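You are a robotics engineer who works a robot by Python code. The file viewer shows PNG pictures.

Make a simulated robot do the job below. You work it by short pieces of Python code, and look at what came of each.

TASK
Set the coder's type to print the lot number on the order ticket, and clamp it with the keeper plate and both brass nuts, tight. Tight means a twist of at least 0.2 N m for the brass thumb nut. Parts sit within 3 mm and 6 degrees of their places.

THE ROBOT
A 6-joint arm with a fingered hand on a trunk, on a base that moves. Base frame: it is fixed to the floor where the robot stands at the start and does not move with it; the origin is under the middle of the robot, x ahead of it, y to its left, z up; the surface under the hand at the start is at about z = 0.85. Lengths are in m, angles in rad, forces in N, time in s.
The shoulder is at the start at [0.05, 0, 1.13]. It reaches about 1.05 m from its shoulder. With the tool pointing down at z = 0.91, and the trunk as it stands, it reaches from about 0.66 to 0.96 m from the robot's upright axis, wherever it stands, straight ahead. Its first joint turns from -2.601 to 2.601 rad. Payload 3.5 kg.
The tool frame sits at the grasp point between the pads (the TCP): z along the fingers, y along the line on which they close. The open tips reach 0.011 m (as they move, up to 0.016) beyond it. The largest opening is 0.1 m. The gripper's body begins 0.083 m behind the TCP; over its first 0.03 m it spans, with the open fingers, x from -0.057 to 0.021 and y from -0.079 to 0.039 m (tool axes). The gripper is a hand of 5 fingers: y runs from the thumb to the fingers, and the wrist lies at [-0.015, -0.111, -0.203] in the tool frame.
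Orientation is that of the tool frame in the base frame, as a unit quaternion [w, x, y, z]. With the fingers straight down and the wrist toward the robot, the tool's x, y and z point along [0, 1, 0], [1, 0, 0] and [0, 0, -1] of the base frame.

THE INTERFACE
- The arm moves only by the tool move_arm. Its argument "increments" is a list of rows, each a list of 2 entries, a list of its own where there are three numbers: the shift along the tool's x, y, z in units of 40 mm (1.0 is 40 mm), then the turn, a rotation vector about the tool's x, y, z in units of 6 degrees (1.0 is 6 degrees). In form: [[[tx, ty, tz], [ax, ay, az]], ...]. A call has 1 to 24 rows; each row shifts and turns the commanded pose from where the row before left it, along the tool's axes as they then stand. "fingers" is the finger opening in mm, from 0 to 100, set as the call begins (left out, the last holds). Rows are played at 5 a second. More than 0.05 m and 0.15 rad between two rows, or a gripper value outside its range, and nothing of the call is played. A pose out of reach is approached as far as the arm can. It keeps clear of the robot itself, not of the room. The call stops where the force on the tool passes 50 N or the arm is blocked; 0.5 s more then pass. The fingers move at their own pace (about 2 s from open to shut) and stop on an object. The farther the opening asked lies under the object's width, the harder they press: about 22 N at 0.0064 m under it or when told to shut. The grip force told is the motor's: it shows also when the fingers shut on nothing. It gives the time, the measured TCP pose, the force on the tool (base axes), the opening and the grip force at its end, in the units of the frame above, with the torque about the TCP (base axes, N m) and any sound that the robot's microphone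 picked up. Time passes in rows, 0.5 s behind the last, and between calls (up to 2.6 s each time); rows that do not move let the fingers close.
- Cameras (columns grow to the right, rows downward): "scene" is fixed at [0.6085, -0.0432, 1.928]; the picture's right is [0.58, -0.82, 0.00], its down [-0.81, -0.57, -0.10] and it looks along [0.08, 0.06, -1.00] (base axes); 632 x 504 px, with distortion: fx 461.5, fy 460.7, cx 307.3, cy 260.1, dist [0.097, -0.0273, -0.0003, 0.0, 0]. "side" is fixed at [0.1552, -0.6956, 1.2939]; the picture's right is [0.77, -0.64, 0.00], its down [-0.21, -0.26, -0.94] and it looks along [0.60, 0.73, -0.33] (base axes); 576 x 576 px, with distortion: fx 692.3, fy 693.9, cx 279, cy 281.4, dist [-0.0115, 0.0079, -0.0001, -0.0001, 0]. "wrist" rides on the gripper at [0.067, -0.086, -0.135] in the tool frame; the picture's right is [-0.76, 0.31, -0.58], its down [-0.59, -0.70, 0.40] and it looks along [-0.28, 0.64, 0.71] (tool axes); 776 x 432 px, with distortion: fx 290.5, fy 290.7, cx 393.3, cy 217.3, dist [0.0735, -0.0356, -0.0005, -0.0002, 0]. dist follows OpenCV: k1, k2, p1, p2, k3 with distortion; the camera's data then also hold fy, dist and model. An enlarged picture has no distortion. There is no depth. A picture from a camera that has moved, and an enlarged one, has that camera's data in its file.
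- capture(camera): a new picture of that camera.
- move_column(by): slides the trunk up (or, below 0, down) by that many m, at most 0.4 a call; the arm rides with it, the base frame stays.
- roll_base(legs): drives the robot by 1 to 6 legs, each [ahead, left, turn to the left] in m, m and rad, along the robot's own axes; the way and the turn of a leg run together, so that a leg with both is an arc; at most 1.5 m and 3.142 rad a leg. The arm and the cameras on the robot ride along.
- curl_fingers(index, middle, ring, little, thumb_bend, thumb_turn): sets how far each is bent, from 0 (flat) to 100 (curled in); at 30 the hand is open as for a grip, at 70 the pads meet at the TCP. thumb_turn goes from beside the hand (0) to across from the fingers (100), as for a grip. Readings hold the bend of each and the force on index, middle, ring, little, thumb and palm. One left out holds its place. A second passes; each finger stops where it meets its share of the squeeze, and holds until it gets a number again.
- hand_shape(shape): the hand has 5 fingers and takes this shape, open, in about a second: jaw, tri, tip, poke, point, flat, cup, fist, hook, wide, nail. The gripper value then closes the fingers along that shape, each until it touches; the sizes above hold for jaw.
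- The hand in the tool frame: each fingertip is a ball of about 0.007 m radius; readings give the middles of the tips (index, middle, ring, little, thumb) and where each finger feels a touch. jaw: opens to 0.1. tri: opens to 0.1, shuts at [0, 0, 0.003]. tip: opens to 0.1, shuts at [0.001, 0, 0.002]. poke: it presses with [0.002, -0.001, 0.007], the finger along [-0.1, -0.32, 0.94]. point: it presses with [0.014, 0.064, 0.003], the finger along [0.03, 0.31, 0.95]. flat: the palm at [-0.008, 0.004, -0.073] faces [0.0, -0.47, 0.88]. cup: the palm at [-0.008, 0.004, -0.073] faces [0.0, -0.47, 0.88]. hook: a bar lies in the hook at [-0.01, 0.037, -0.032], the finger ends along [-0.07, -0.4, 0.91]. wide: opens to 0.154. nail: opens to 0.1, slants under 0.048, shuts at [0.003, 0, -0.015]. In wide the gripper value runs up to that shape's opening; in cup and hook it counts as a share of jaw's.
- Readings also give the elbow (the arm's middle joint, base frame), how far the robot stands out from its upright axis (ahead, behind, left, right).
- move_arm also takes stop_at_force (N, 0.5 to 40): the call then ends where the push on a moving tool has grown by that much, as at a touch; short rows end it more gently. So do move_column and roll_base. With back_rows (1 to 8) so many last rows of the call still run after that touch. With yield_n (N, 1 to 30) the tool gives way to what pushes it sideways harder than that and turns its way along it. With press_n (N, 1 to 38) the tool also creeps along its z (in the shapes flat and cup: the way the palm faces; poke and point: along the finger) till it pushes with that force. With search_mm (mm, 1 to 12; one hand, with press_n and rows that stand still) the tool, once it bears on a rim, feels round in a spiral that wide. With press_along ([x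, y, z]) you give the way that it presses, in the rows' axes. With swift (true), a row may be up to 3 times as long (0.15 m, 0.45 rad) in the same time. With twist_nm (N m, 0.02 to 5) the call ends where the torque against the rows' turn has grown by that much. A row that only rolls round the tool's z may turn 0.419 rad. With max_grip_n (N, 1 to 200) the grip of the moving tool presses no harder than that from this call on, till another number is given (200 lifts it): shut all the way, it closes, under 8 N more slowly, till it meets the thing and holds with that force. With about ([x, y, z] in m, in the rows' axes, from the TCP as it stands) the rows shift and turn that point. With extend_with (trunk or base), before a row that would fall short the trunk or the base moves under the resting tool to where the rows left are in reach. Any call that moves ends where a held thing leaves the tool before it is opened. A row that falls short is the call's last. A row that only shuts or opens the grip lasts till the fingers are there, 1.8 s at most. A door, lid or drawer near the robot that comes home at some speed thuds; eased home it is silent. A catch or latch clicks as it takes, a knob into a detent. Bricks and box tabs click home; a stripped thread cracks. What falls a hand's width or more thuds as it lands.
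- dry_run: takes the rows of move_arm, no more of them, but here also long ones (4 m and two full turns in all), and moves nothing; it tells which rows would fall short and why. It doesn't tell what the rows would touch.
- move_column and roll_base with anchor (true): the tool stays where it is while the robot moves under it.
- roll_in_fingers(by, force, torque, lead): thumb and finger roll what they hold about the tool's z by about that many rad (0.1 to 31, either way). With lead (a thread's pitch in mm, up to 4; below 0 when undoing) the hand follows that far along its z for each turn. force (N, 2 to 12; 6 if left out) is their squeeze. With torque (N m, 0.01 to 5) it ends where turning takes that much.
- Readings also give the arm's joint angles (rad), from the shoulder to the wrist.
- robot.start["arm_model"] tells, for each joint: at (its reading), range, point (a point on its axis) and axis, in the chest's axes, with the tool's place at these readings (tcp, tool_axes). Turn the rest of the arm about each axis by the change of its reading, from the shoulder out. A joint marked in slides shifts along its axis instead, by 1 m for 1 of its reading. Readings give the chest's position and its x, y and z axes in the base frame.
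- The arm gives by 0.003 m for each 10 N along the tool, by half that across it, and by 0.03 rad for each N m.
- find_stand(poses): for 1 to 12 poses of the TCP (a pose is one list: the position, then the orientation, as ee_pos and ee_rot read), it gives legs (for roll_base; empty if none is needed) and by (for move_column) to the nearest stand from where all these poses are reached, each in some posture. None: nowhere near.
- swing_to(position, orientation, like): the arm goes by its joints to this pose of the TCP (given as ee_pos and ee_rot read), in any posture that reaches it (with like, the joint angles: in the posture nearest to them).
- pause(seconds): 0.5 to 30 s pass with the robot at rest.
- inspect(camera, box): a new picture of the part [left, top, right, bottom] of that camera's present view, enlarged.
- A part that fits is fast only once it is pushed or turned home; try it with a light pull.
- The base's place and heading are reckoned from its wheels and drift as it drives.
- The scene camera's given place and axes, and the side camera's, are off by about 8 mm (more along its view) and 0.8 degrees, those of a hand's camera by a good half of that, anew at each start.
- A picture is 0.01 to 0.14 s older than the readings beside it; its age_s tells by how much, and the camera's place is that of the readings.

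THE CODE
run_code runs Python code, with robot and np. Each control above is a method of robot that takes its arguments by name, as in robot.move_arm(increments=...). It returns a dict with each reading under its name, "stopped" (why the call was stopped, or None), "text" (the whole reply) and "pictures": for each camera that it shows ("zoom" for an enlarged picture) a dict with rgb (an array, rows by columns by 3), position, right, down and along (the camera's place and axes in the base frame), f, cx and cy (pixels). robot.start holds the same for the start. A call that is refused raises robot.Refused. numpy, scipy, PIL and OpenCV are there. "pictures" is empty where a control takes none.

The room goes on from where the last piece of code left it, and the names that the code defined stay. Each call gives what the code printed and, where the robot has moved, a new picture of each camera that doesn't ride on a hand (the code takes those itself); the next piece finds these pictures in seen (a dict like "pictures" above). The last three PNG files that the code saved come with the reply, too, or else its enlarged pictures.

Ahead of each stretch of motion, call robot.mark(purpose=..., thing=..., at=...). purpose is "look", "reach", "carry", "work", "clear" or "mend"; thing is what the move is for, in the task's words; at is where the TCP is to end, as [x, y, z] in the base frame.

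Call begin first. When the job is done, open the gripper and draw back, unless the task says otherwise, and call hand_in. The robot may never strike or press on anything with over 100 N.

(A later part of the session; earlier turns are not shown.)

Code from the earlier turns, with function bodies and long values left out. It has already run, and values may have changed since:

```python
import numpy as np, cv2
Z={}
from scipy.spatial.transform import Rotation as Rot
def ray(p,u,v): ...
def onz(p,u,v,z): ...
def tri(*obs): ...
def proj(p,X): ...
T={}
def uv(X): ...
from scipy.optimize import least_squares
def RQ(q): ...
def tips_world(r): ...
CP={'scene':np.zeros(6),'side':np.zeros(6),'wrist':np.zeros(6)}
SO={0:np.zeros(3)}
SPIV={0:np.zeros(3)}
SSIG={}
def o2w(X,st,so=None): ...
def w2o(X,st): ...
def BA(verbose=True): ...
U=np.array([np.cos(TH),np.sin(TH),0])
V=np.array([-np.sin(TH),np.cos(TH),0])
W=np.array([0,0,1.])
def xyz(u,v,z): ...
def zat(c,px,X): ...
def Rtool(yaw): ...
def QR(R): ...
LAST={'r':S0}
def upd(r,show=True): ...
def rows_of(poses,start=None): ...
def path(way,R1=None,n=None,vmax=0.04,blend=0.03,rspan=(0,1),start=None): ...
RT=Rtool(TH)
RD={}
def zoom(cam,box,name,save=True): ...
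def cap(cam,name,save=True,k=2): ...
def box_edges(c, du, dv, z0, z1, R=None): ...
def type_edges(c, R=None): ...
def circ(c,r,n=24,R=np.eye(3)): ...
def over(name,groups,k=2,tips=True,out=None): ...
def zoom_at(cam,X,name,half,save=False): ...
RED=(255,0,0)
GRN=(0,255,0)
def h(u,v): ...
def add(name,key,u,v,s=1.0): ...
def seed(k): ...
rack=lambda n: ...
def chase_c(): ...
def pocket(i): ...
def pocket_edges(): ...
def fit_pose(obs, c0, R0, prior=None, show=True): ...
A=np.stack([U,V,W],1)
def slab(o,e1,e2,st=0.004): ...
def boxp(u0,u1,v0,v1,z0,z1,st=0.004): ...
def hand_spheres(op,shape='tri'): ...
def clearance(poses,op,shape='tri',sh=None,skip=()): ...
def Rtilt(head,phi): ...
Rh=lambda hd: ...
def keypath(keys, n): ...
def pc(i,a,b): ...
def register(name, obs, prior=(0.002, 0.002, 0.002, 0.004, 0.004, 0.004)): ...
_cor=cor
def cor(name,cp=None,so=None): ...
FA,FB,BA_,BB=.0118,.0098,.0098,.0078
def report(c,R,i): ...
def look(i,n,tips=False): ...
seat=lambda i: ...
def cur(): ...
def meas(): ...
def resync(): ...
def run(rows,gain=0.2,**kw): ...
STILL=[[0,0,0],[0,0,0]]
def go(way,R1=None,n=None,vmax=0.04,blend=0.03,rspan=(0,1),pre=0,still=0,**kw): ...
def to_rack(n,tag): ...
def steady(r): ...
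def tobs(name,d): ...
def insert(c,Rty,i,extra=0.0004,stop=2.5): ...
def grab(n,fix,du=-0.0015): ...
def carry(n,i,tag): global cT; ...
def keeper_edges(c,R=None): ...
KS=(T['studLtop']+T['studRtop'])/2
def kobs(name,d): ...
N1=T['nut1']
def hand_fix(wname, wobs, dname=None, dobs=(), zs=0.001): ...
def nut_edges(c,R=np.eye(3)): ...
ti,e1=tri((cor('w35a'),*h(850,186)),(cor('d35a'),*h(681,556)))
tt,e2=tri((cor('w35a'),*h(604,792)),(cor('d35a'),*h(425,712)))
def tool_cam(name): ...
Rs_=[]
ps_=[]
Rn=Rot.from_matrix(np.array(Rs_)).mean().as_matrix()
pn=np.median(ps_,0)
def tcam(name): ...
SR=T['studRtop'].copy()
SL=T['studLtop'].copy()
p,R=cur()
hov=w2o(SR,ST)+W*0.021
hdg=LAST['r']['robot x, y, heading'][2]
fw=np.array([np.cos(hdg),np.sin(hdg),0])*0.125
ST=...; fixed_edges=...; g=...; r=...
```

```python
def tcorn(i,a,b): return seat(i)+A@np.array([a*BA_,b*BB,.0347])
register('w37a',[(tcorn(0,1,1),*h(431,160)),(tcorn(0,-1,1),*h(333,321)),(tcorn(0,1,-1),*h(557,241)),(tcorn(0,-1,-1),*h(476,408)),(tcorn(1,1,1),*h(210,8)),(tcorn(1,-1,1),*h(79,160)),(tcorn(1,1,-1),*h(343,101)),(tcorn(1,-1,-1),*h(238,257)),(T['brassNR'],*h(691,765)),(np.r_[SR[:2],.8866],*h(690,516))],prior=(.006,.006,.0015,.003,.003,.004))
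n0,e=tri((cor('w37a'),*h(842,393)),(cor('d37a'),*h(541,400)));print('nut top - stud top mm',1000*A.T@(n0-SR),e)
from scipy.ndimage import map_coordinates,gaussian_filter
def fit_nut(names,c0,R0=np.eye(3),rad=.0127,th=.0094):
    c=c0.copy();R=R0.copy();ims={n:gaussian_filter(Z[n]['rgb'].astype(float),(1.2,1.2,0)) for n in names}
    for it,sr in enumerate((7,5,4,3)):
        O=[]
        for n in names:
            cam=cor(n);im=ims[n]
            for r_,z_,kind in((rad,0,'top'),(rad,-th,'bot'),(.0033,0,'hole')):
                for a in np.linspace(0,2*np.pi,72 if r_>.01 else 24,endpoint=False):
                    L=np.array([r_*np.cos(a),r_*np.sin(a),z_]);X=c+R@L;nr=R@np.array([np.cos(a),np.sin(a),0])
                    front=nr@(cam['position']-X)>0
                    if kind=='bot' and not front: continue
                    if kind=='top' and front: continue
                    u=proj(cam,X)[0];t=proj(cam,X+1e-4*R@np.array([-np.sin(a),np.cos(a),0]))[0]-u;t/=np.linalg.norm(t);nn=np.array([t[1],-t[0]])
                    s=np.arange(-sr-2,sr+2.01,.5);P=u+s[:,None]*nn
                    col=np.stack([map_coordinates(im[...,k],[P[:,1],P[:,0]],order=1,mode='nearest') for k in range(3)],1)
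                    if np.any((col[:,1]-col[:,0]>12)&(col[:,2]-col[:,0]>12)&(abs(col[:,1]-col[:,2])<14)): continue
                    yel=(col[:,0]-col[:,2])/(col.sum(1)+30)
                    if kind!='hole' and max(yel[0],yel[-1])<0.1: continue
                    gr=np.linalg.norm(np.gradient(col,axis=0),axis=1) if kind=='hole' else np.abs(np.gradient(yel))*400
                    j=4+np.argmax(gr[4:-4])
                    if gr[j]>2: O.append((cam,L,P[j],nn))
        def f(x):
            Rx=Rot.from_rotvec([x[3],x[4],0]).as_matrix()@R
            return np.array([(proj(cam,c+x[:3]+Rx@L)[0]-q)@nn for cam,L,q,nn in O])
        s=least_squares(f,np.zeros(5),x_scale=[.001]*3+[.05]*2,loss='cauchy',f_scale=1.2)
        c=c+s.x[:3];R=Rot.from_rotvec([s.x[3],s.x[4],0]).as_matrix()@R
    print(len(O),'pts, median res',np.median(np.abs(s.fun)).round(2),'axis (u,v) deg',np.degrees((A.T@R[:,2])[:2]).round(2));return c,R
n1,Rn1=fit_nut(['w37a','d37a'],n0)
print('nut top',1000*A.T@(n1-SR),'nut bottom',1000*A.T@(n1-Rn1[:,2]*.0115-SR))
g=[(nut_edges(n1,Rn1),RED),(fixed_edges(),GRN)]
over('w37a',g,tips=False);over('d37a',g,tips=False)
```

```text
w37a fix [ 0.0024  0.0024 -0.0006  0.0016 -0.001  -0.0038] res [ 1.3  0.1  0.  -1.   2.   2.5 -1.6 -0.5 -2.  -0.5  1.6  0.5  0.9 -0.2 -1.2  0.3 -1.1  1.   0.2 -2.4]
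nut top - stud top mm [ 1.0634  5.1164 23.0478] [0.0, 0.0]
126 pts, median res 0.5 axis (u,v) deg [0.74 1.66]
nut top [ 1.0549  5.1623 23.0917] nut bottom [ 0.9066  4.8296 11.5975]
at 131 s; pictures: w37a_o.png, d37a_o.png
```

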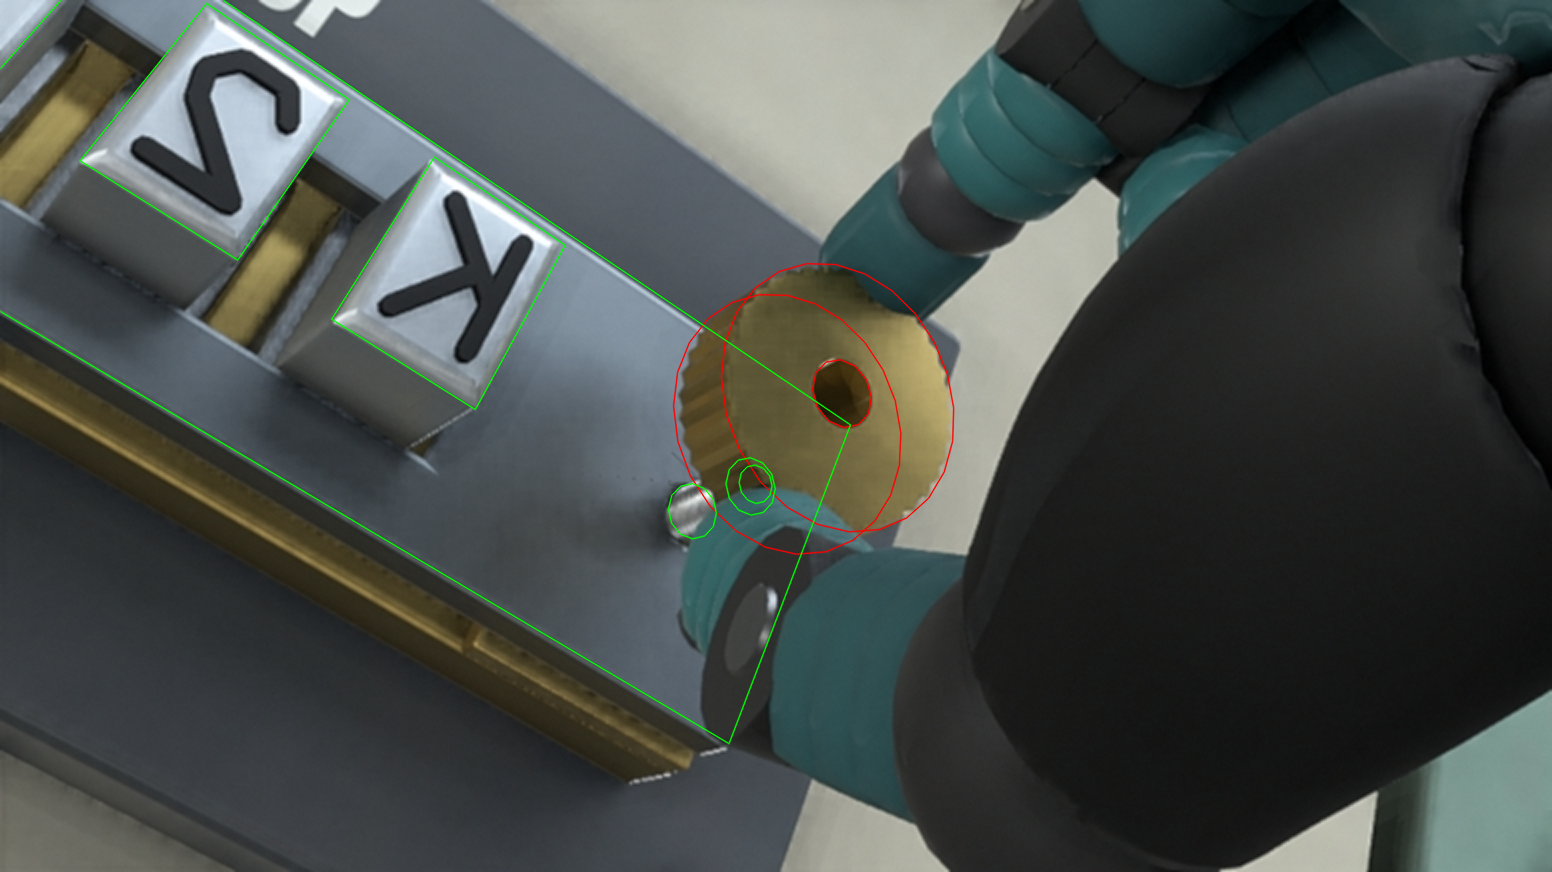

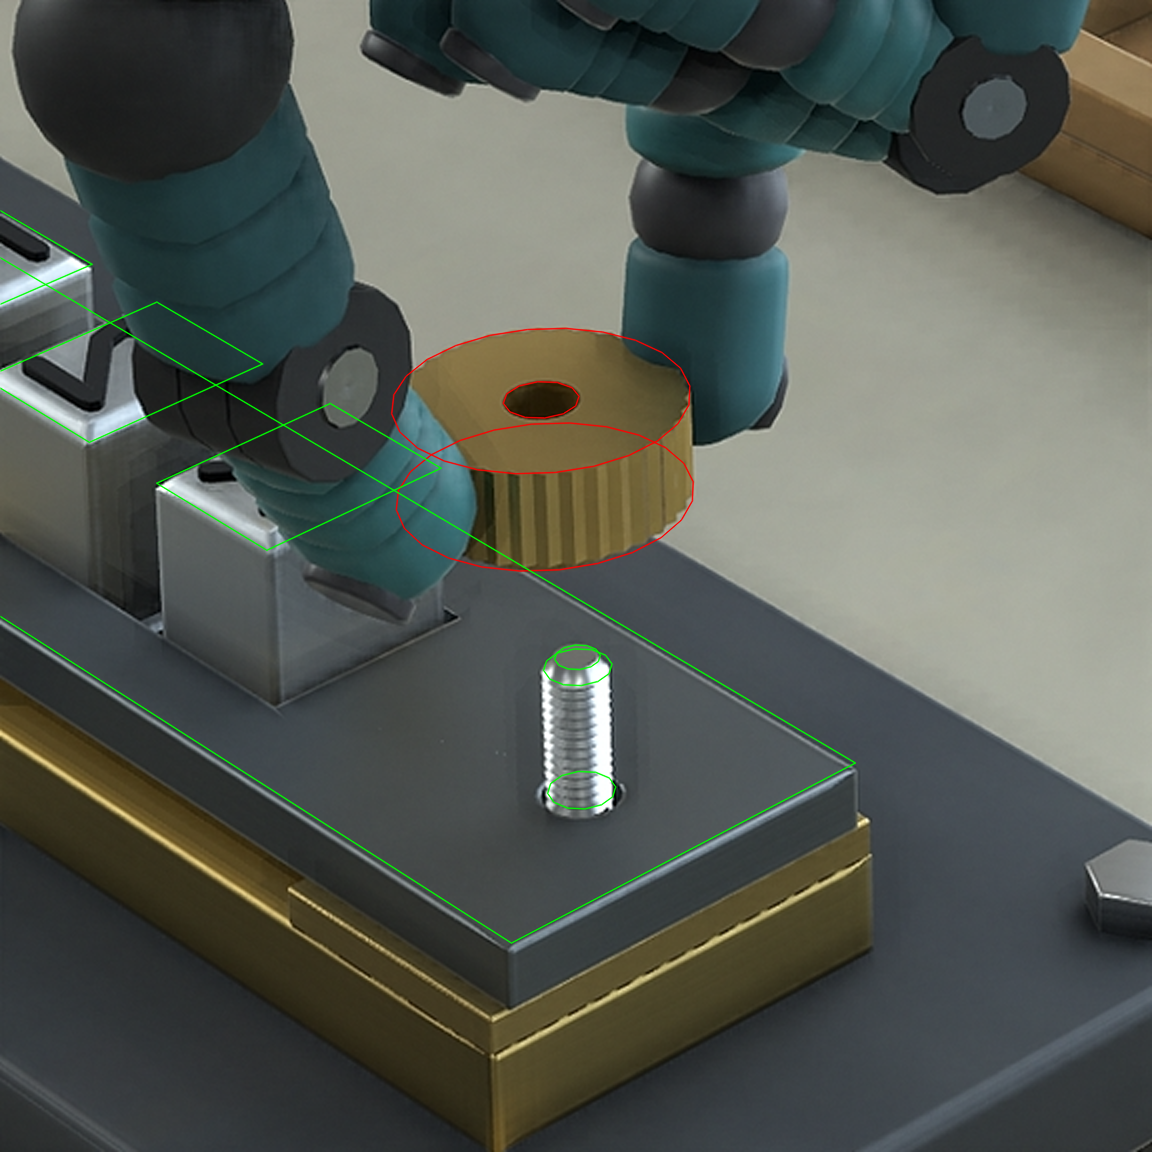

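```python
SO[3][:2]+=(n1-o2w(meas()[0]+A@np.array([-.0003,.0006,0]),ST))[:2]
def onto(n1,Rn1,S,extra=0.0035):
    p,R=cur();b=n1-Rn1[:,2]*.009-S;gap=(n1-S)[2]-.0115;p1=p-b*np.array([1,1,0]);z0=meas()[0][2]
    zs=[gap*.3,gap*.65,gap-.0015]+list(np.linspace(gap,gap+extra,4))
    P=[(p+(p1-p)*(0.7 if i==0 else 1)-W*z,RT) for i,z in enumerate(zs)]
    r=run(rows_of(P),stop_at_force=2);print('down',round(z0-r['ee_pos'][2],4),'gap',round(gap,4),r.get('touch'));return r
r=onto(n1,Rn1,SR);print(r['text'][-300:])
def nutlook(S,tag,z):
    cap('wrist','wcur',save=False)
    zoom_at('wrist',S+W*z,f'w{tag}a',130);zoom_at('side',S+W*z*.5,f'd{tag}a',48)
    g=[(nut_edges(S+W*z),RED),(fixed_edges(),GRN)]
    over(f'w{tag}a',g,tips=False);over(f'd{tag}a',g,tips=False)
nutlook(SR,38,0.0105)
```

```text
t 132.6 stop None | pos [ 0.5124 -0.1794  0.9068] uv [ 0.4961 -0.2204  0.9068] rot err [-0.17  0.16 -0.2 ] | F [-0.4, 0.6, 0.3] M [-0.01, -0.02, -0.03] open 0.0267 grip 5.7 ff [4.2, 0.0, 0.0, 0.1, 5.1, 0.1]
  reading - estimate mm [ 2.1 -1.1 -1. ]
down 0.0161 gap 0.0116 [[0.0008, 0.0108, 0.0026], None, None, None, [0.0005, -0.0132, 0.0025]]
 about the tool's z of: [2.443, -1.92]
trunk travel left (down, up): [-0.625, 0.085]
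robot x, y, heading: [-0.1574, -0.0511, -0.002]
stands out: [0.713, 0.351, 0.311, 0.31]
chest position: [-0.1587, -0.0494, 1.1298]
chest axes: [[1.0, 0.0019, 0.0008], [-0.0019, 1.0, -0.0003], [-0.0008, 0.0003, 1.0]]
at 133 s; pictures: scene, side, w38a_o.png, d38a_o.png
```

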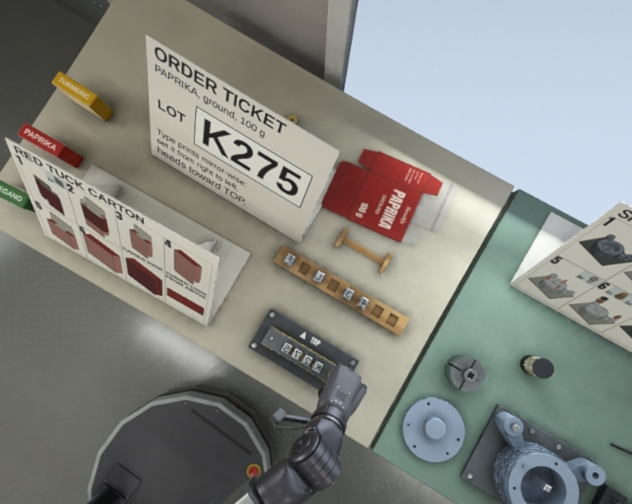

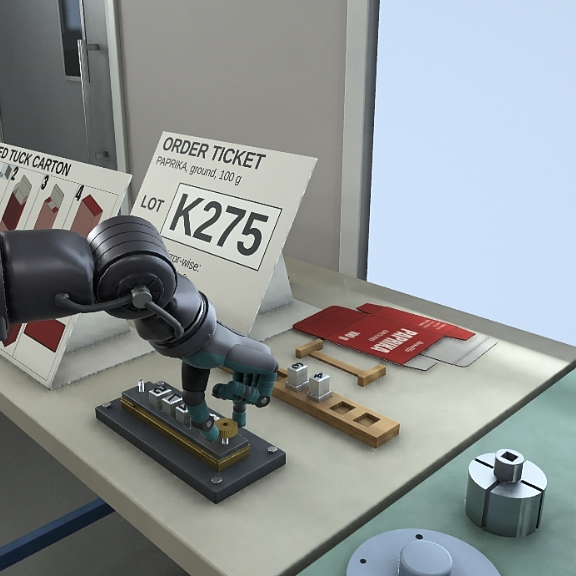

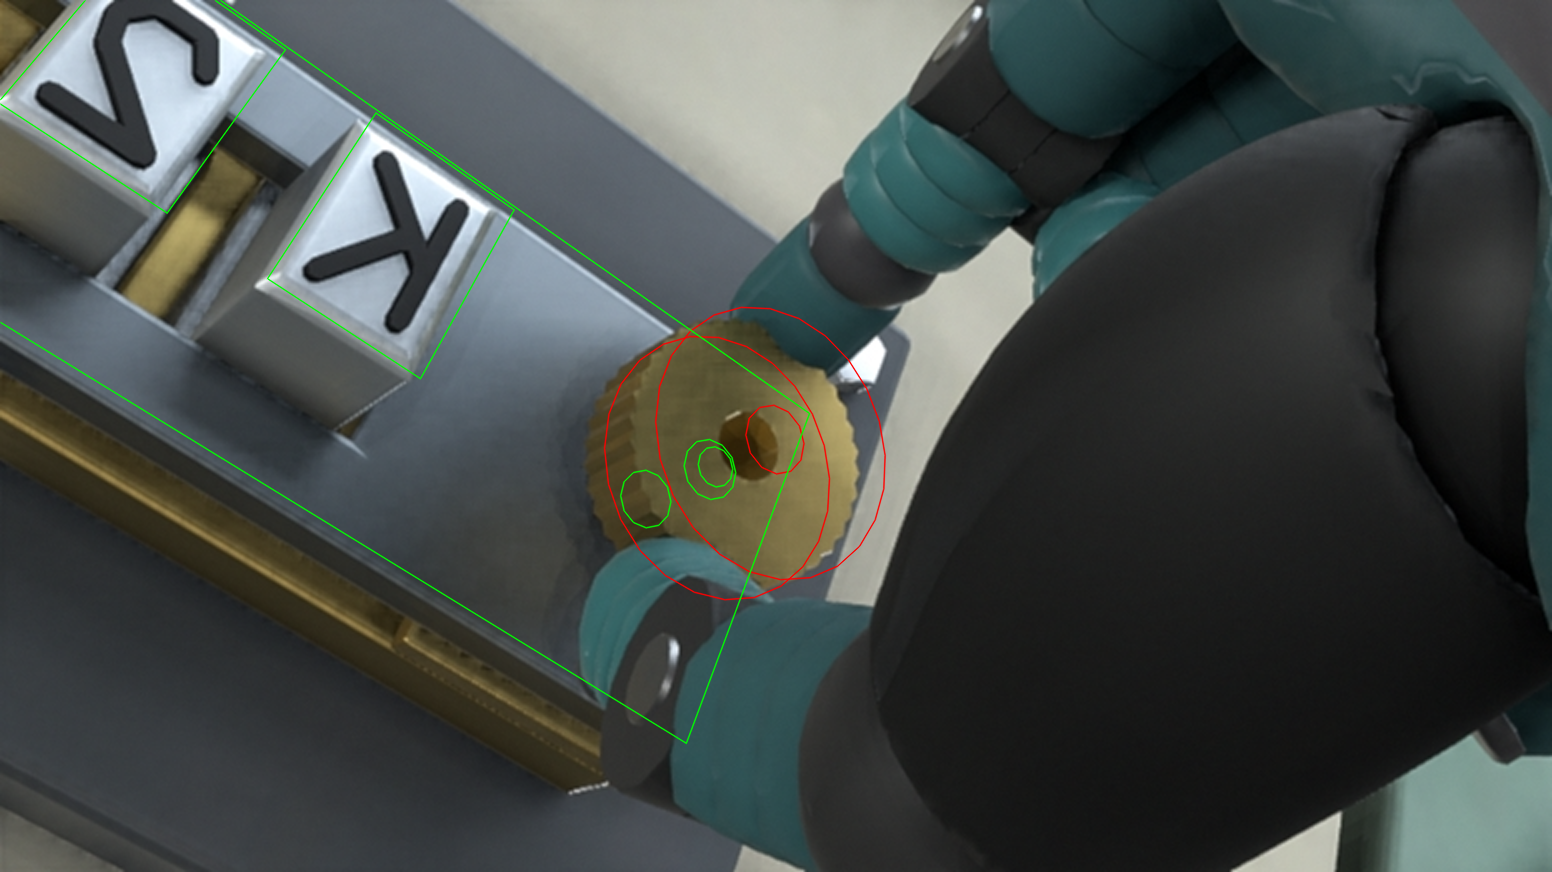

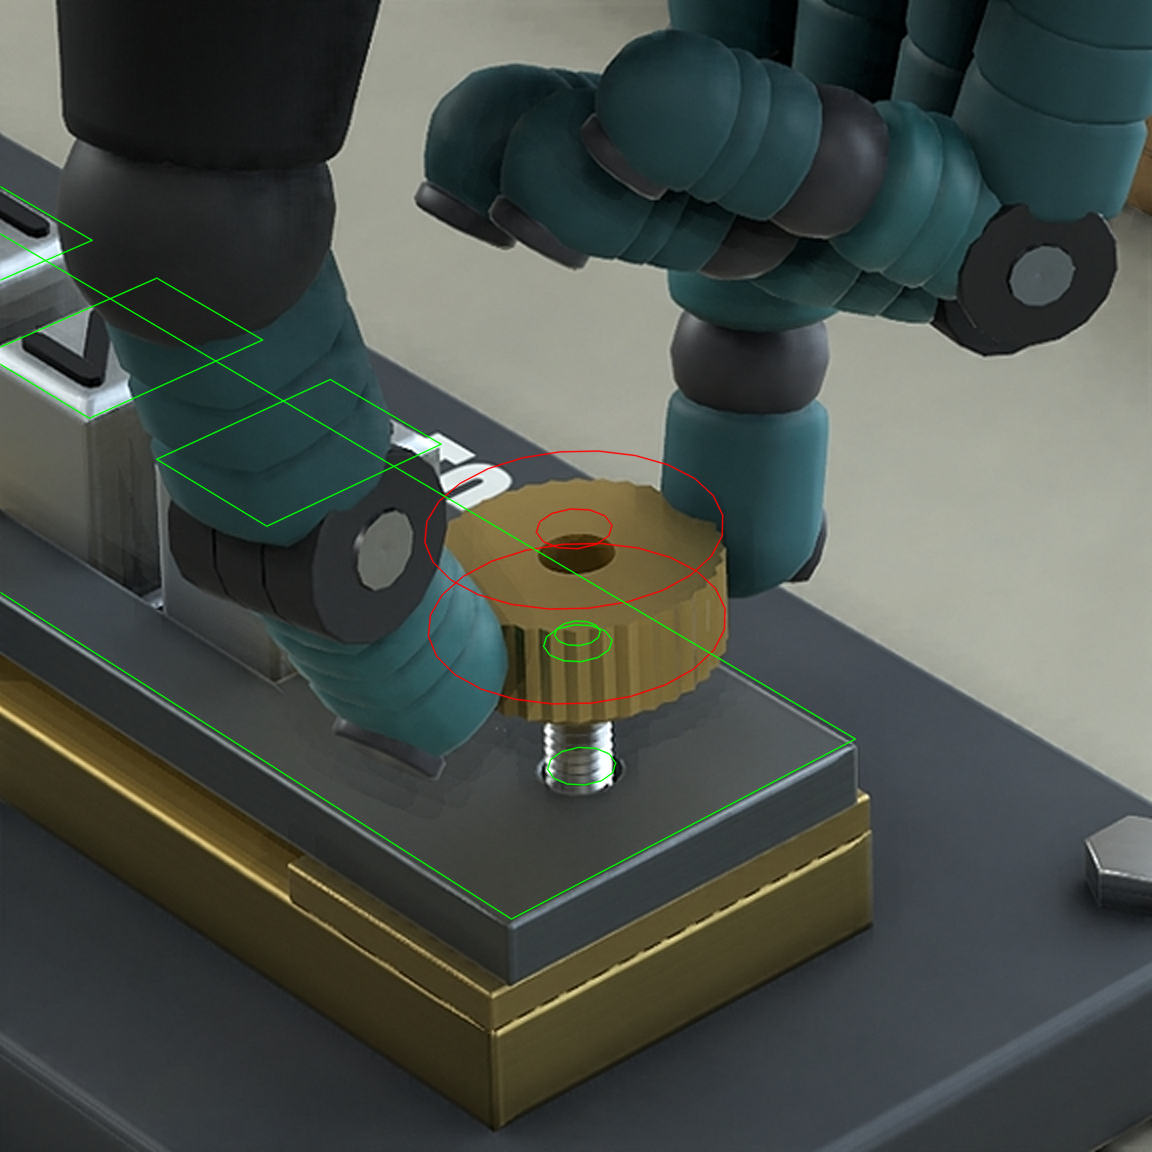

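```python
p,R=cur();z0=meas()[0][2]
r=run(rows_of([(p-W*z,R) for z in(.0012,.0024,.0036,.0048,.006)]),stop_at_force=1.5);print('down',z0-r['ee_pos'][2],r.get('touch'))
nutlook(SR,39,0.007)
```

```text
t 134.3 stop stopped in row 5: the force on the tool changed by as much as was asked; the commanded pose now lies on the row's line, as far along as the tool got | pos [ 0.51   -0.18    0.9033] uv [ 0.4937 -0.2208  0.9033] rot err [-0.17  0.16 -0.2 ] | F [0.5, 0.1, -1.8] M [0.0, 0.06, 0.0] open 0.0266 grip 6.4 ff [4.7, 0.1, 0.1, 0.0, 4.5, 0.0]
  (estimate reset)
down 0.0035000000000000586 [[0.0013, 0.012, 0.0033], None, None, None, [-0.0005, -0.0142, 0.0026]]
at 134 s; pictures: scene, side, w39a_o.png, d39a_o.png
```

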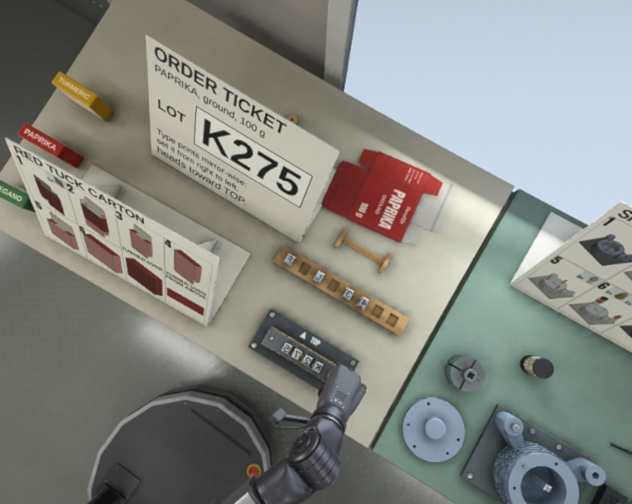

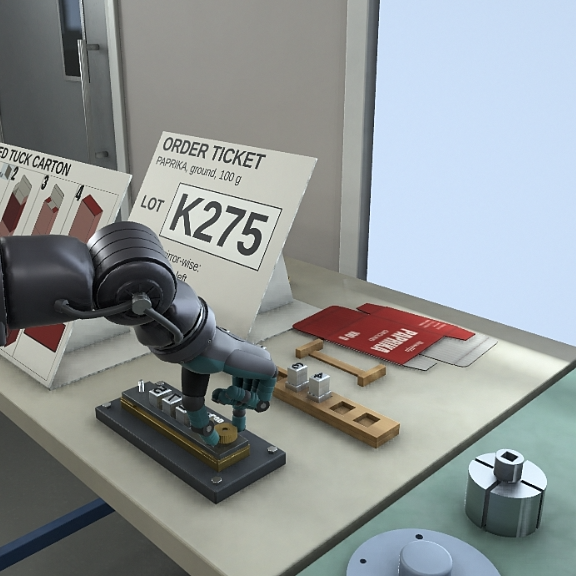

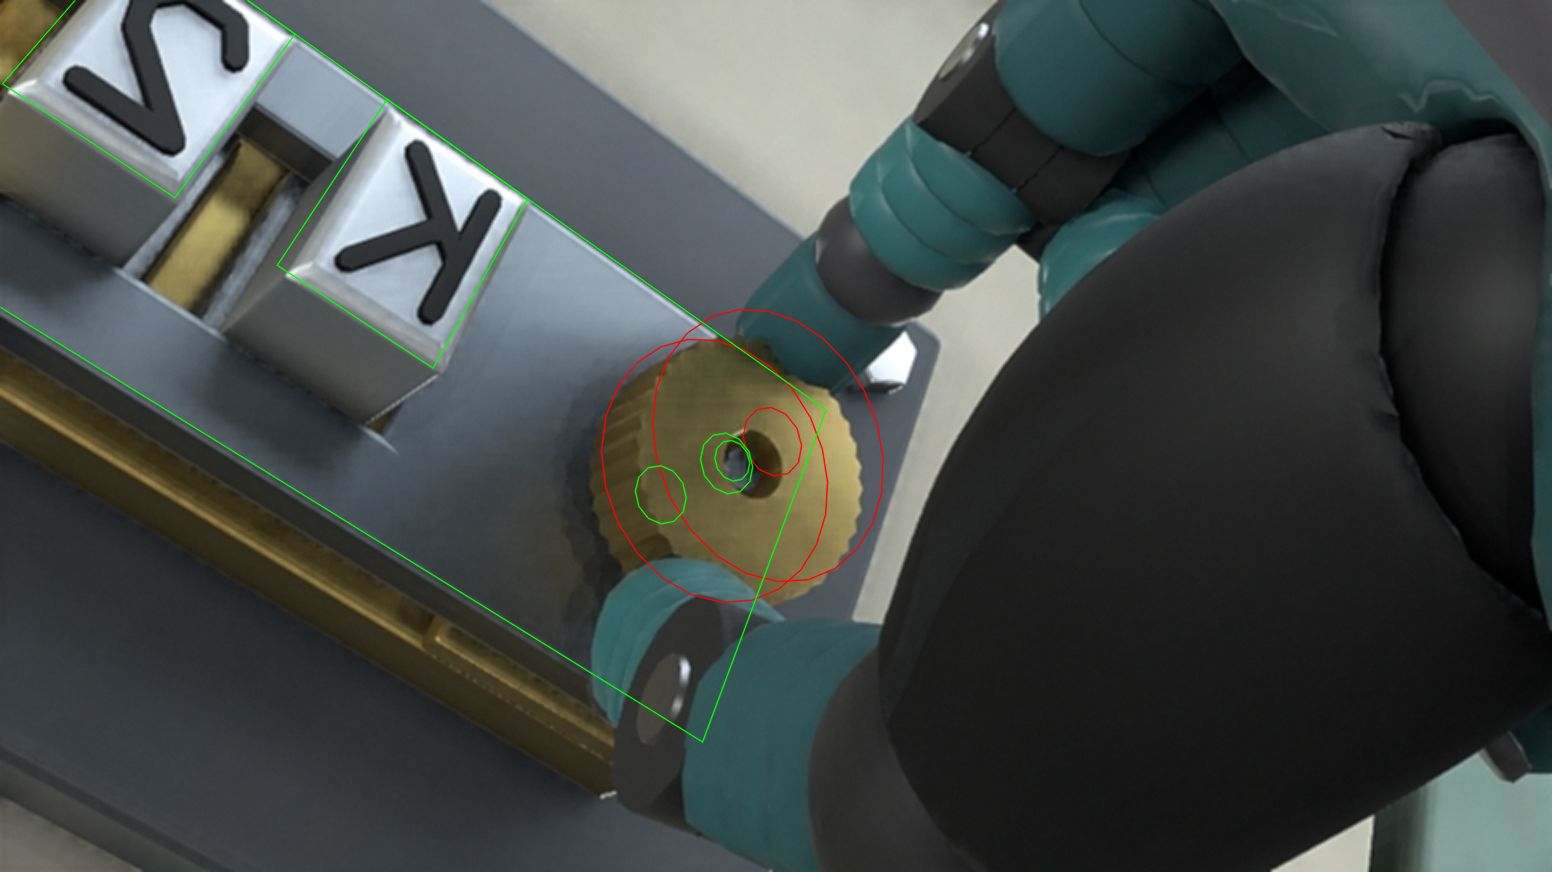

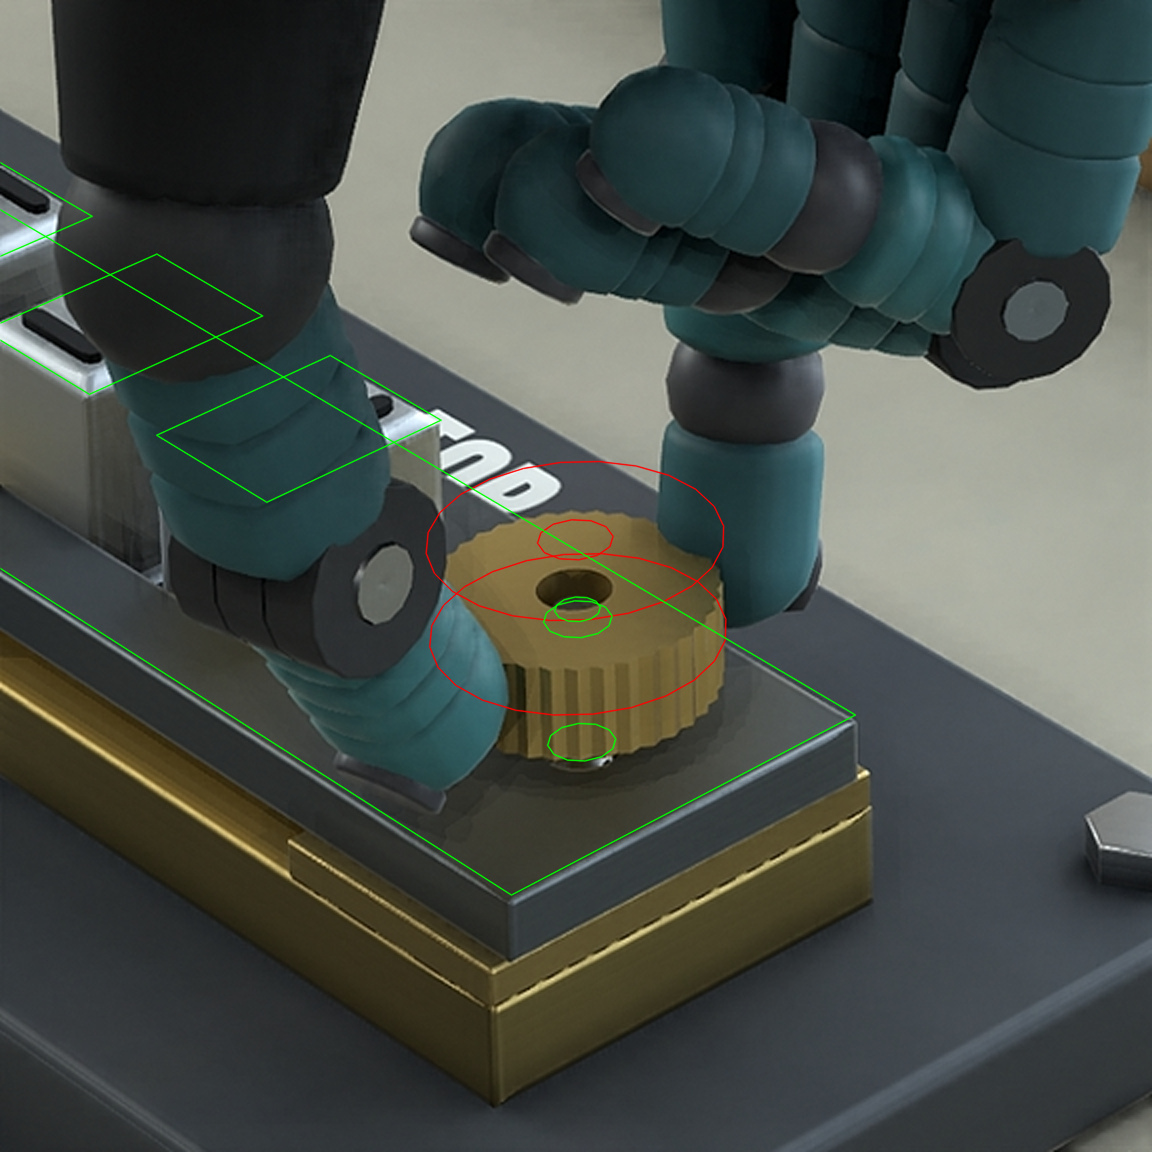

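```python
robot.mark(purpose='work',thing='brass nut',at=list(map(float,meas()[0]-W*0.0045)))
r=upd(robot.roll_in_fingers(by=12.6,force=6,torque=0.3,lead=1.0));resync();print(r['text'])
nutlook(SR,40,0.0)
```

```text
t 168.3 stop None | pos [ 0.5105 -0.1799  0.9001] uv [ 0.4942 -0.2208  0.9001] rot err [-0.25  0.23 -0.2 ] | F [-0.5, 0.2, 0.9] M [-0.01, -0.02, 0.02] open 0.0319 grip 0.1 ff [0.1, 0.0, 0.0, 0.0, 0.0, 0.0]
time_s: 168.3
ee_pos: [0.5105, -0.1799, 0.9001]
ee_rot: [0.0, 0.679, 0.734, -0.003]
ft_force: [-0.5, 0.2, 0.9]
wrist_torque: [-0.01, -0.02, 0.02]
opening: 0.0319
gripper_force: 0.1
shape: tip
bend: [60.0, 94.0, 96.0, 100.0, 60.0, 100.0]
finger forces: [0.1, 0.0, 0.0, 0.0, 0.0, 0.0]
fingertips: [[0.0076, 0.0196, 0.0041], [-0.0082, -0.0129, -0.038], [-0.023, -0.0177, -0.0441], [-0.0329, -0.0166, -0.0553], [-0.0086, -0.0209, 0.0028]]
joint angles: [0.295, 1.52, 0.0, 0.052, 0.272, -0.93, -0.468]
elbow: [0.3029, -0.1742, 1.1083]
trunk travel left (down, up): [-0.625, 0.085]
robot x, y, heading: [-0.1574, -0.0511, -0.002]
stands out: [0.711, 0.351, 0.311, 0.31]
chest position: [-0.1586, -0.0494, 1.1298]
chest axes: [[1.0, 0.0019, 0.0007], [-0.0019, 1.0, -0.0003], [-0.0007, 0.0003, 1.0]]
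fingers rolled: 12.619
strokes: 17
at 168 s; pictures: scene, side, w40a_o.png, d40a_o.png
```

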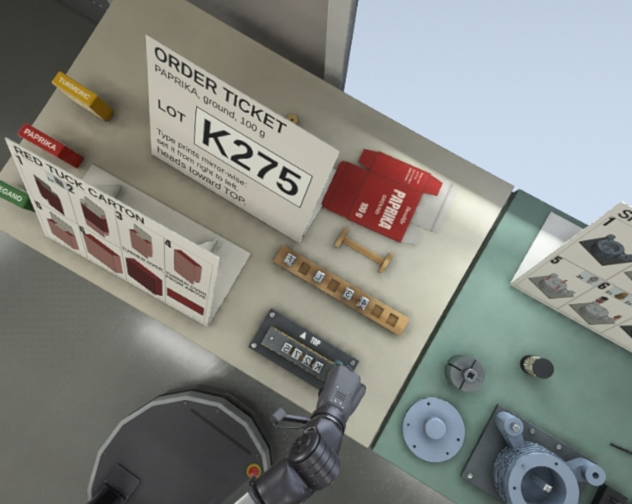

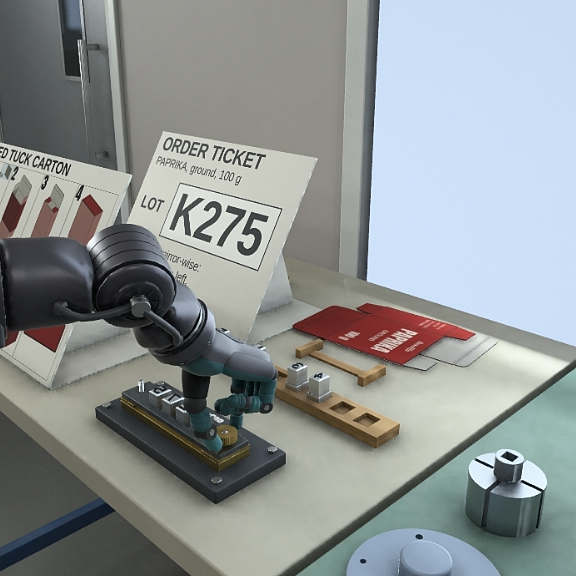

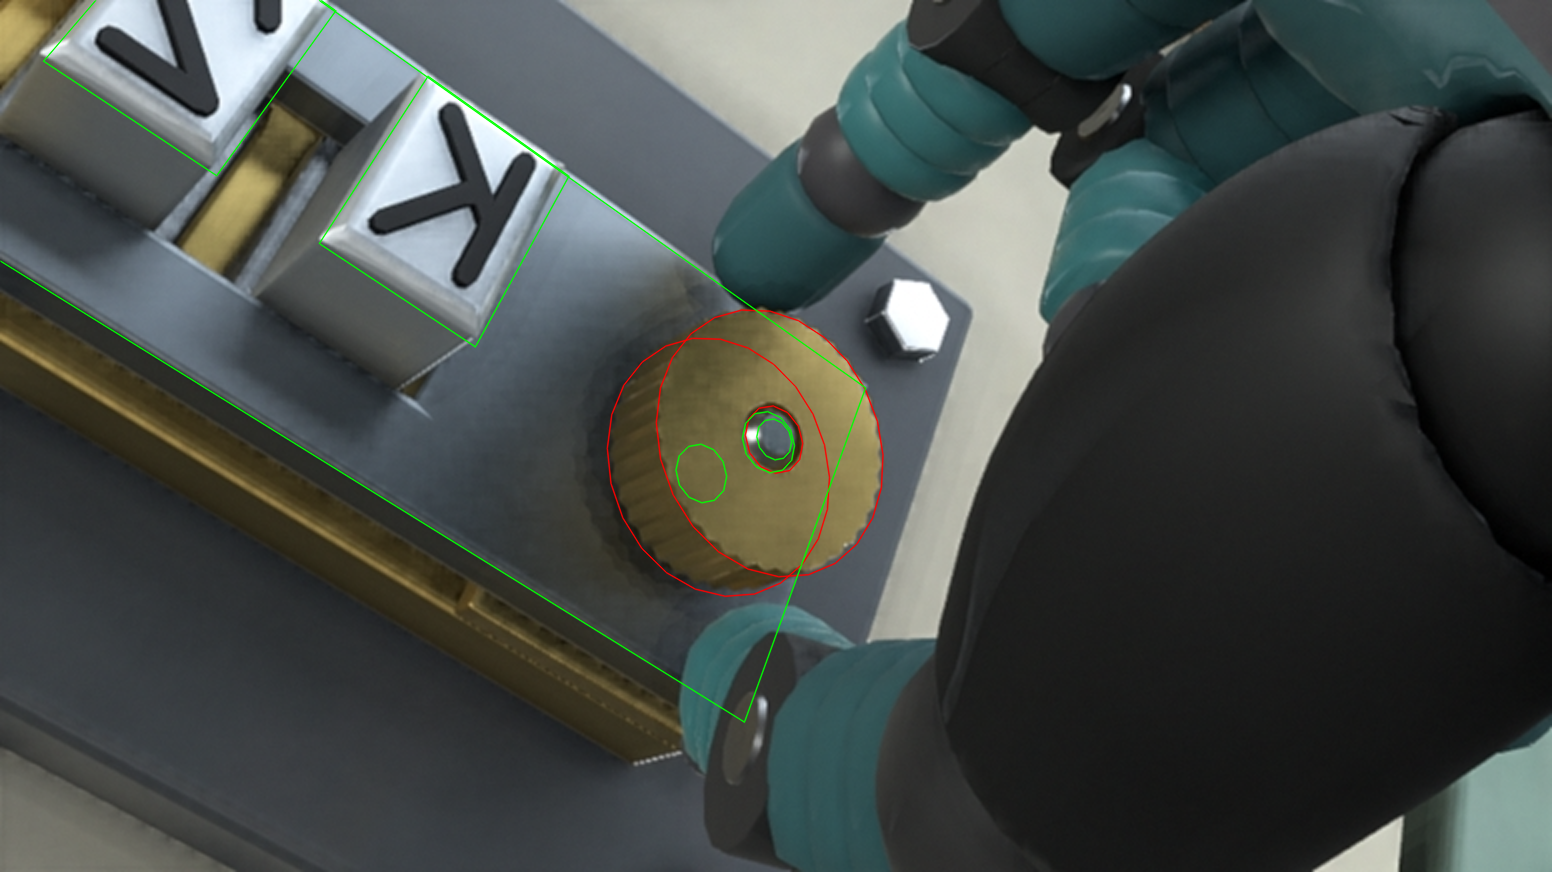

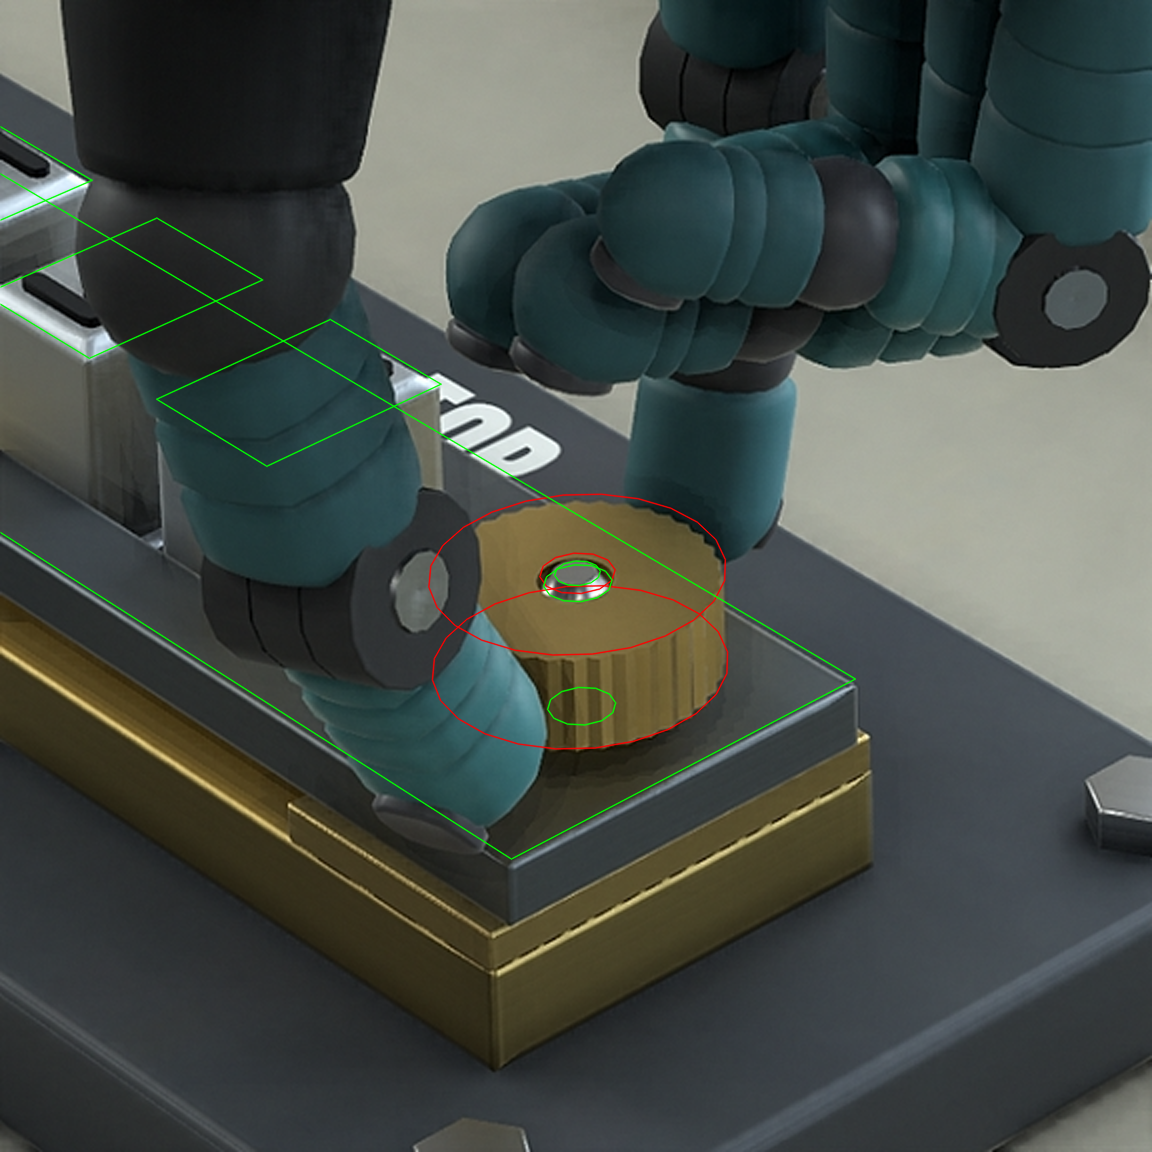

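```python
r=upd(robot.roll_in_fingers(by=20,force=6,torque=0.3,lead=1.0));resync();print(r['text'])
nutlook(SR,41,-0.0024)
```

```text
t 235.2 stop None | pos [ 0.4964 -0.1794  0.8992] uv [ 0.4802 -0.2191  0.8992] rot err [  -0.02    0.61 -130.19] | F [-1.2, 2.8, -0.3] M [-0.02, 0.0, 0.04] open 0.0347 grip 0.0 ff [0.0, 0.0, 0.1, 0.0, 2.4, 0.0]
time_s: 235.2
ee_pos: [0.4964, -0.1794, 0.8992]
ee_rot: [-0.003, 0.952, -0.305, -0.003]
ft_force: [-1.2, 2.8, -0.3]
mean force: [-0.88, 1.17, -0.04]
wrist_torque: [-0.02, 0.0, 0.04]
opening: 0.0347
gripper_force: 0.0
shape: tip
bend: [58.0, 91.0, 93.0, 96.0, 58.0, 100.0]
finger forces: [0.0, 0.0, 0.1, 0.0, 2.4, 0.0]
fingertips: [[0.0001, 0.0224, 0.0032], [-0.0095, -0.0107, -0.0312], [-0.0236, -0.0157, -0.0407], [-0.0321, -0.0157, -0.0493], [-0.0005, -0.0233, 0.003]]
touch: [-, -, -, -, [0.0052, -0.0189, 0.0037]]
joint angles: [0.051, 1.529, 0.0, 0.178, -0.55, -1.871, 2.066]
elbow: [0.449, -0.0768, 1.1058]
trunk travel left (down, up): [-0.625, 0.085]
robot x, y, heading: [-0.1574, -0.0511, -0.002]
stands out: [0.787, 0.351, 0.311, 0.31]
chest position: [-0.1584, -0.0489, 1.1298]
chest axes: [[1.0, 0.0019, 0.0005], [-0.0019, 1.0, -0.0007], [-0.0005, 0.0007, 1.0]]
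fingers rolled: 12.968
strokes: 17
at 235 s; pictures: scene, side, w41a_o.png, d41a_o.png
```

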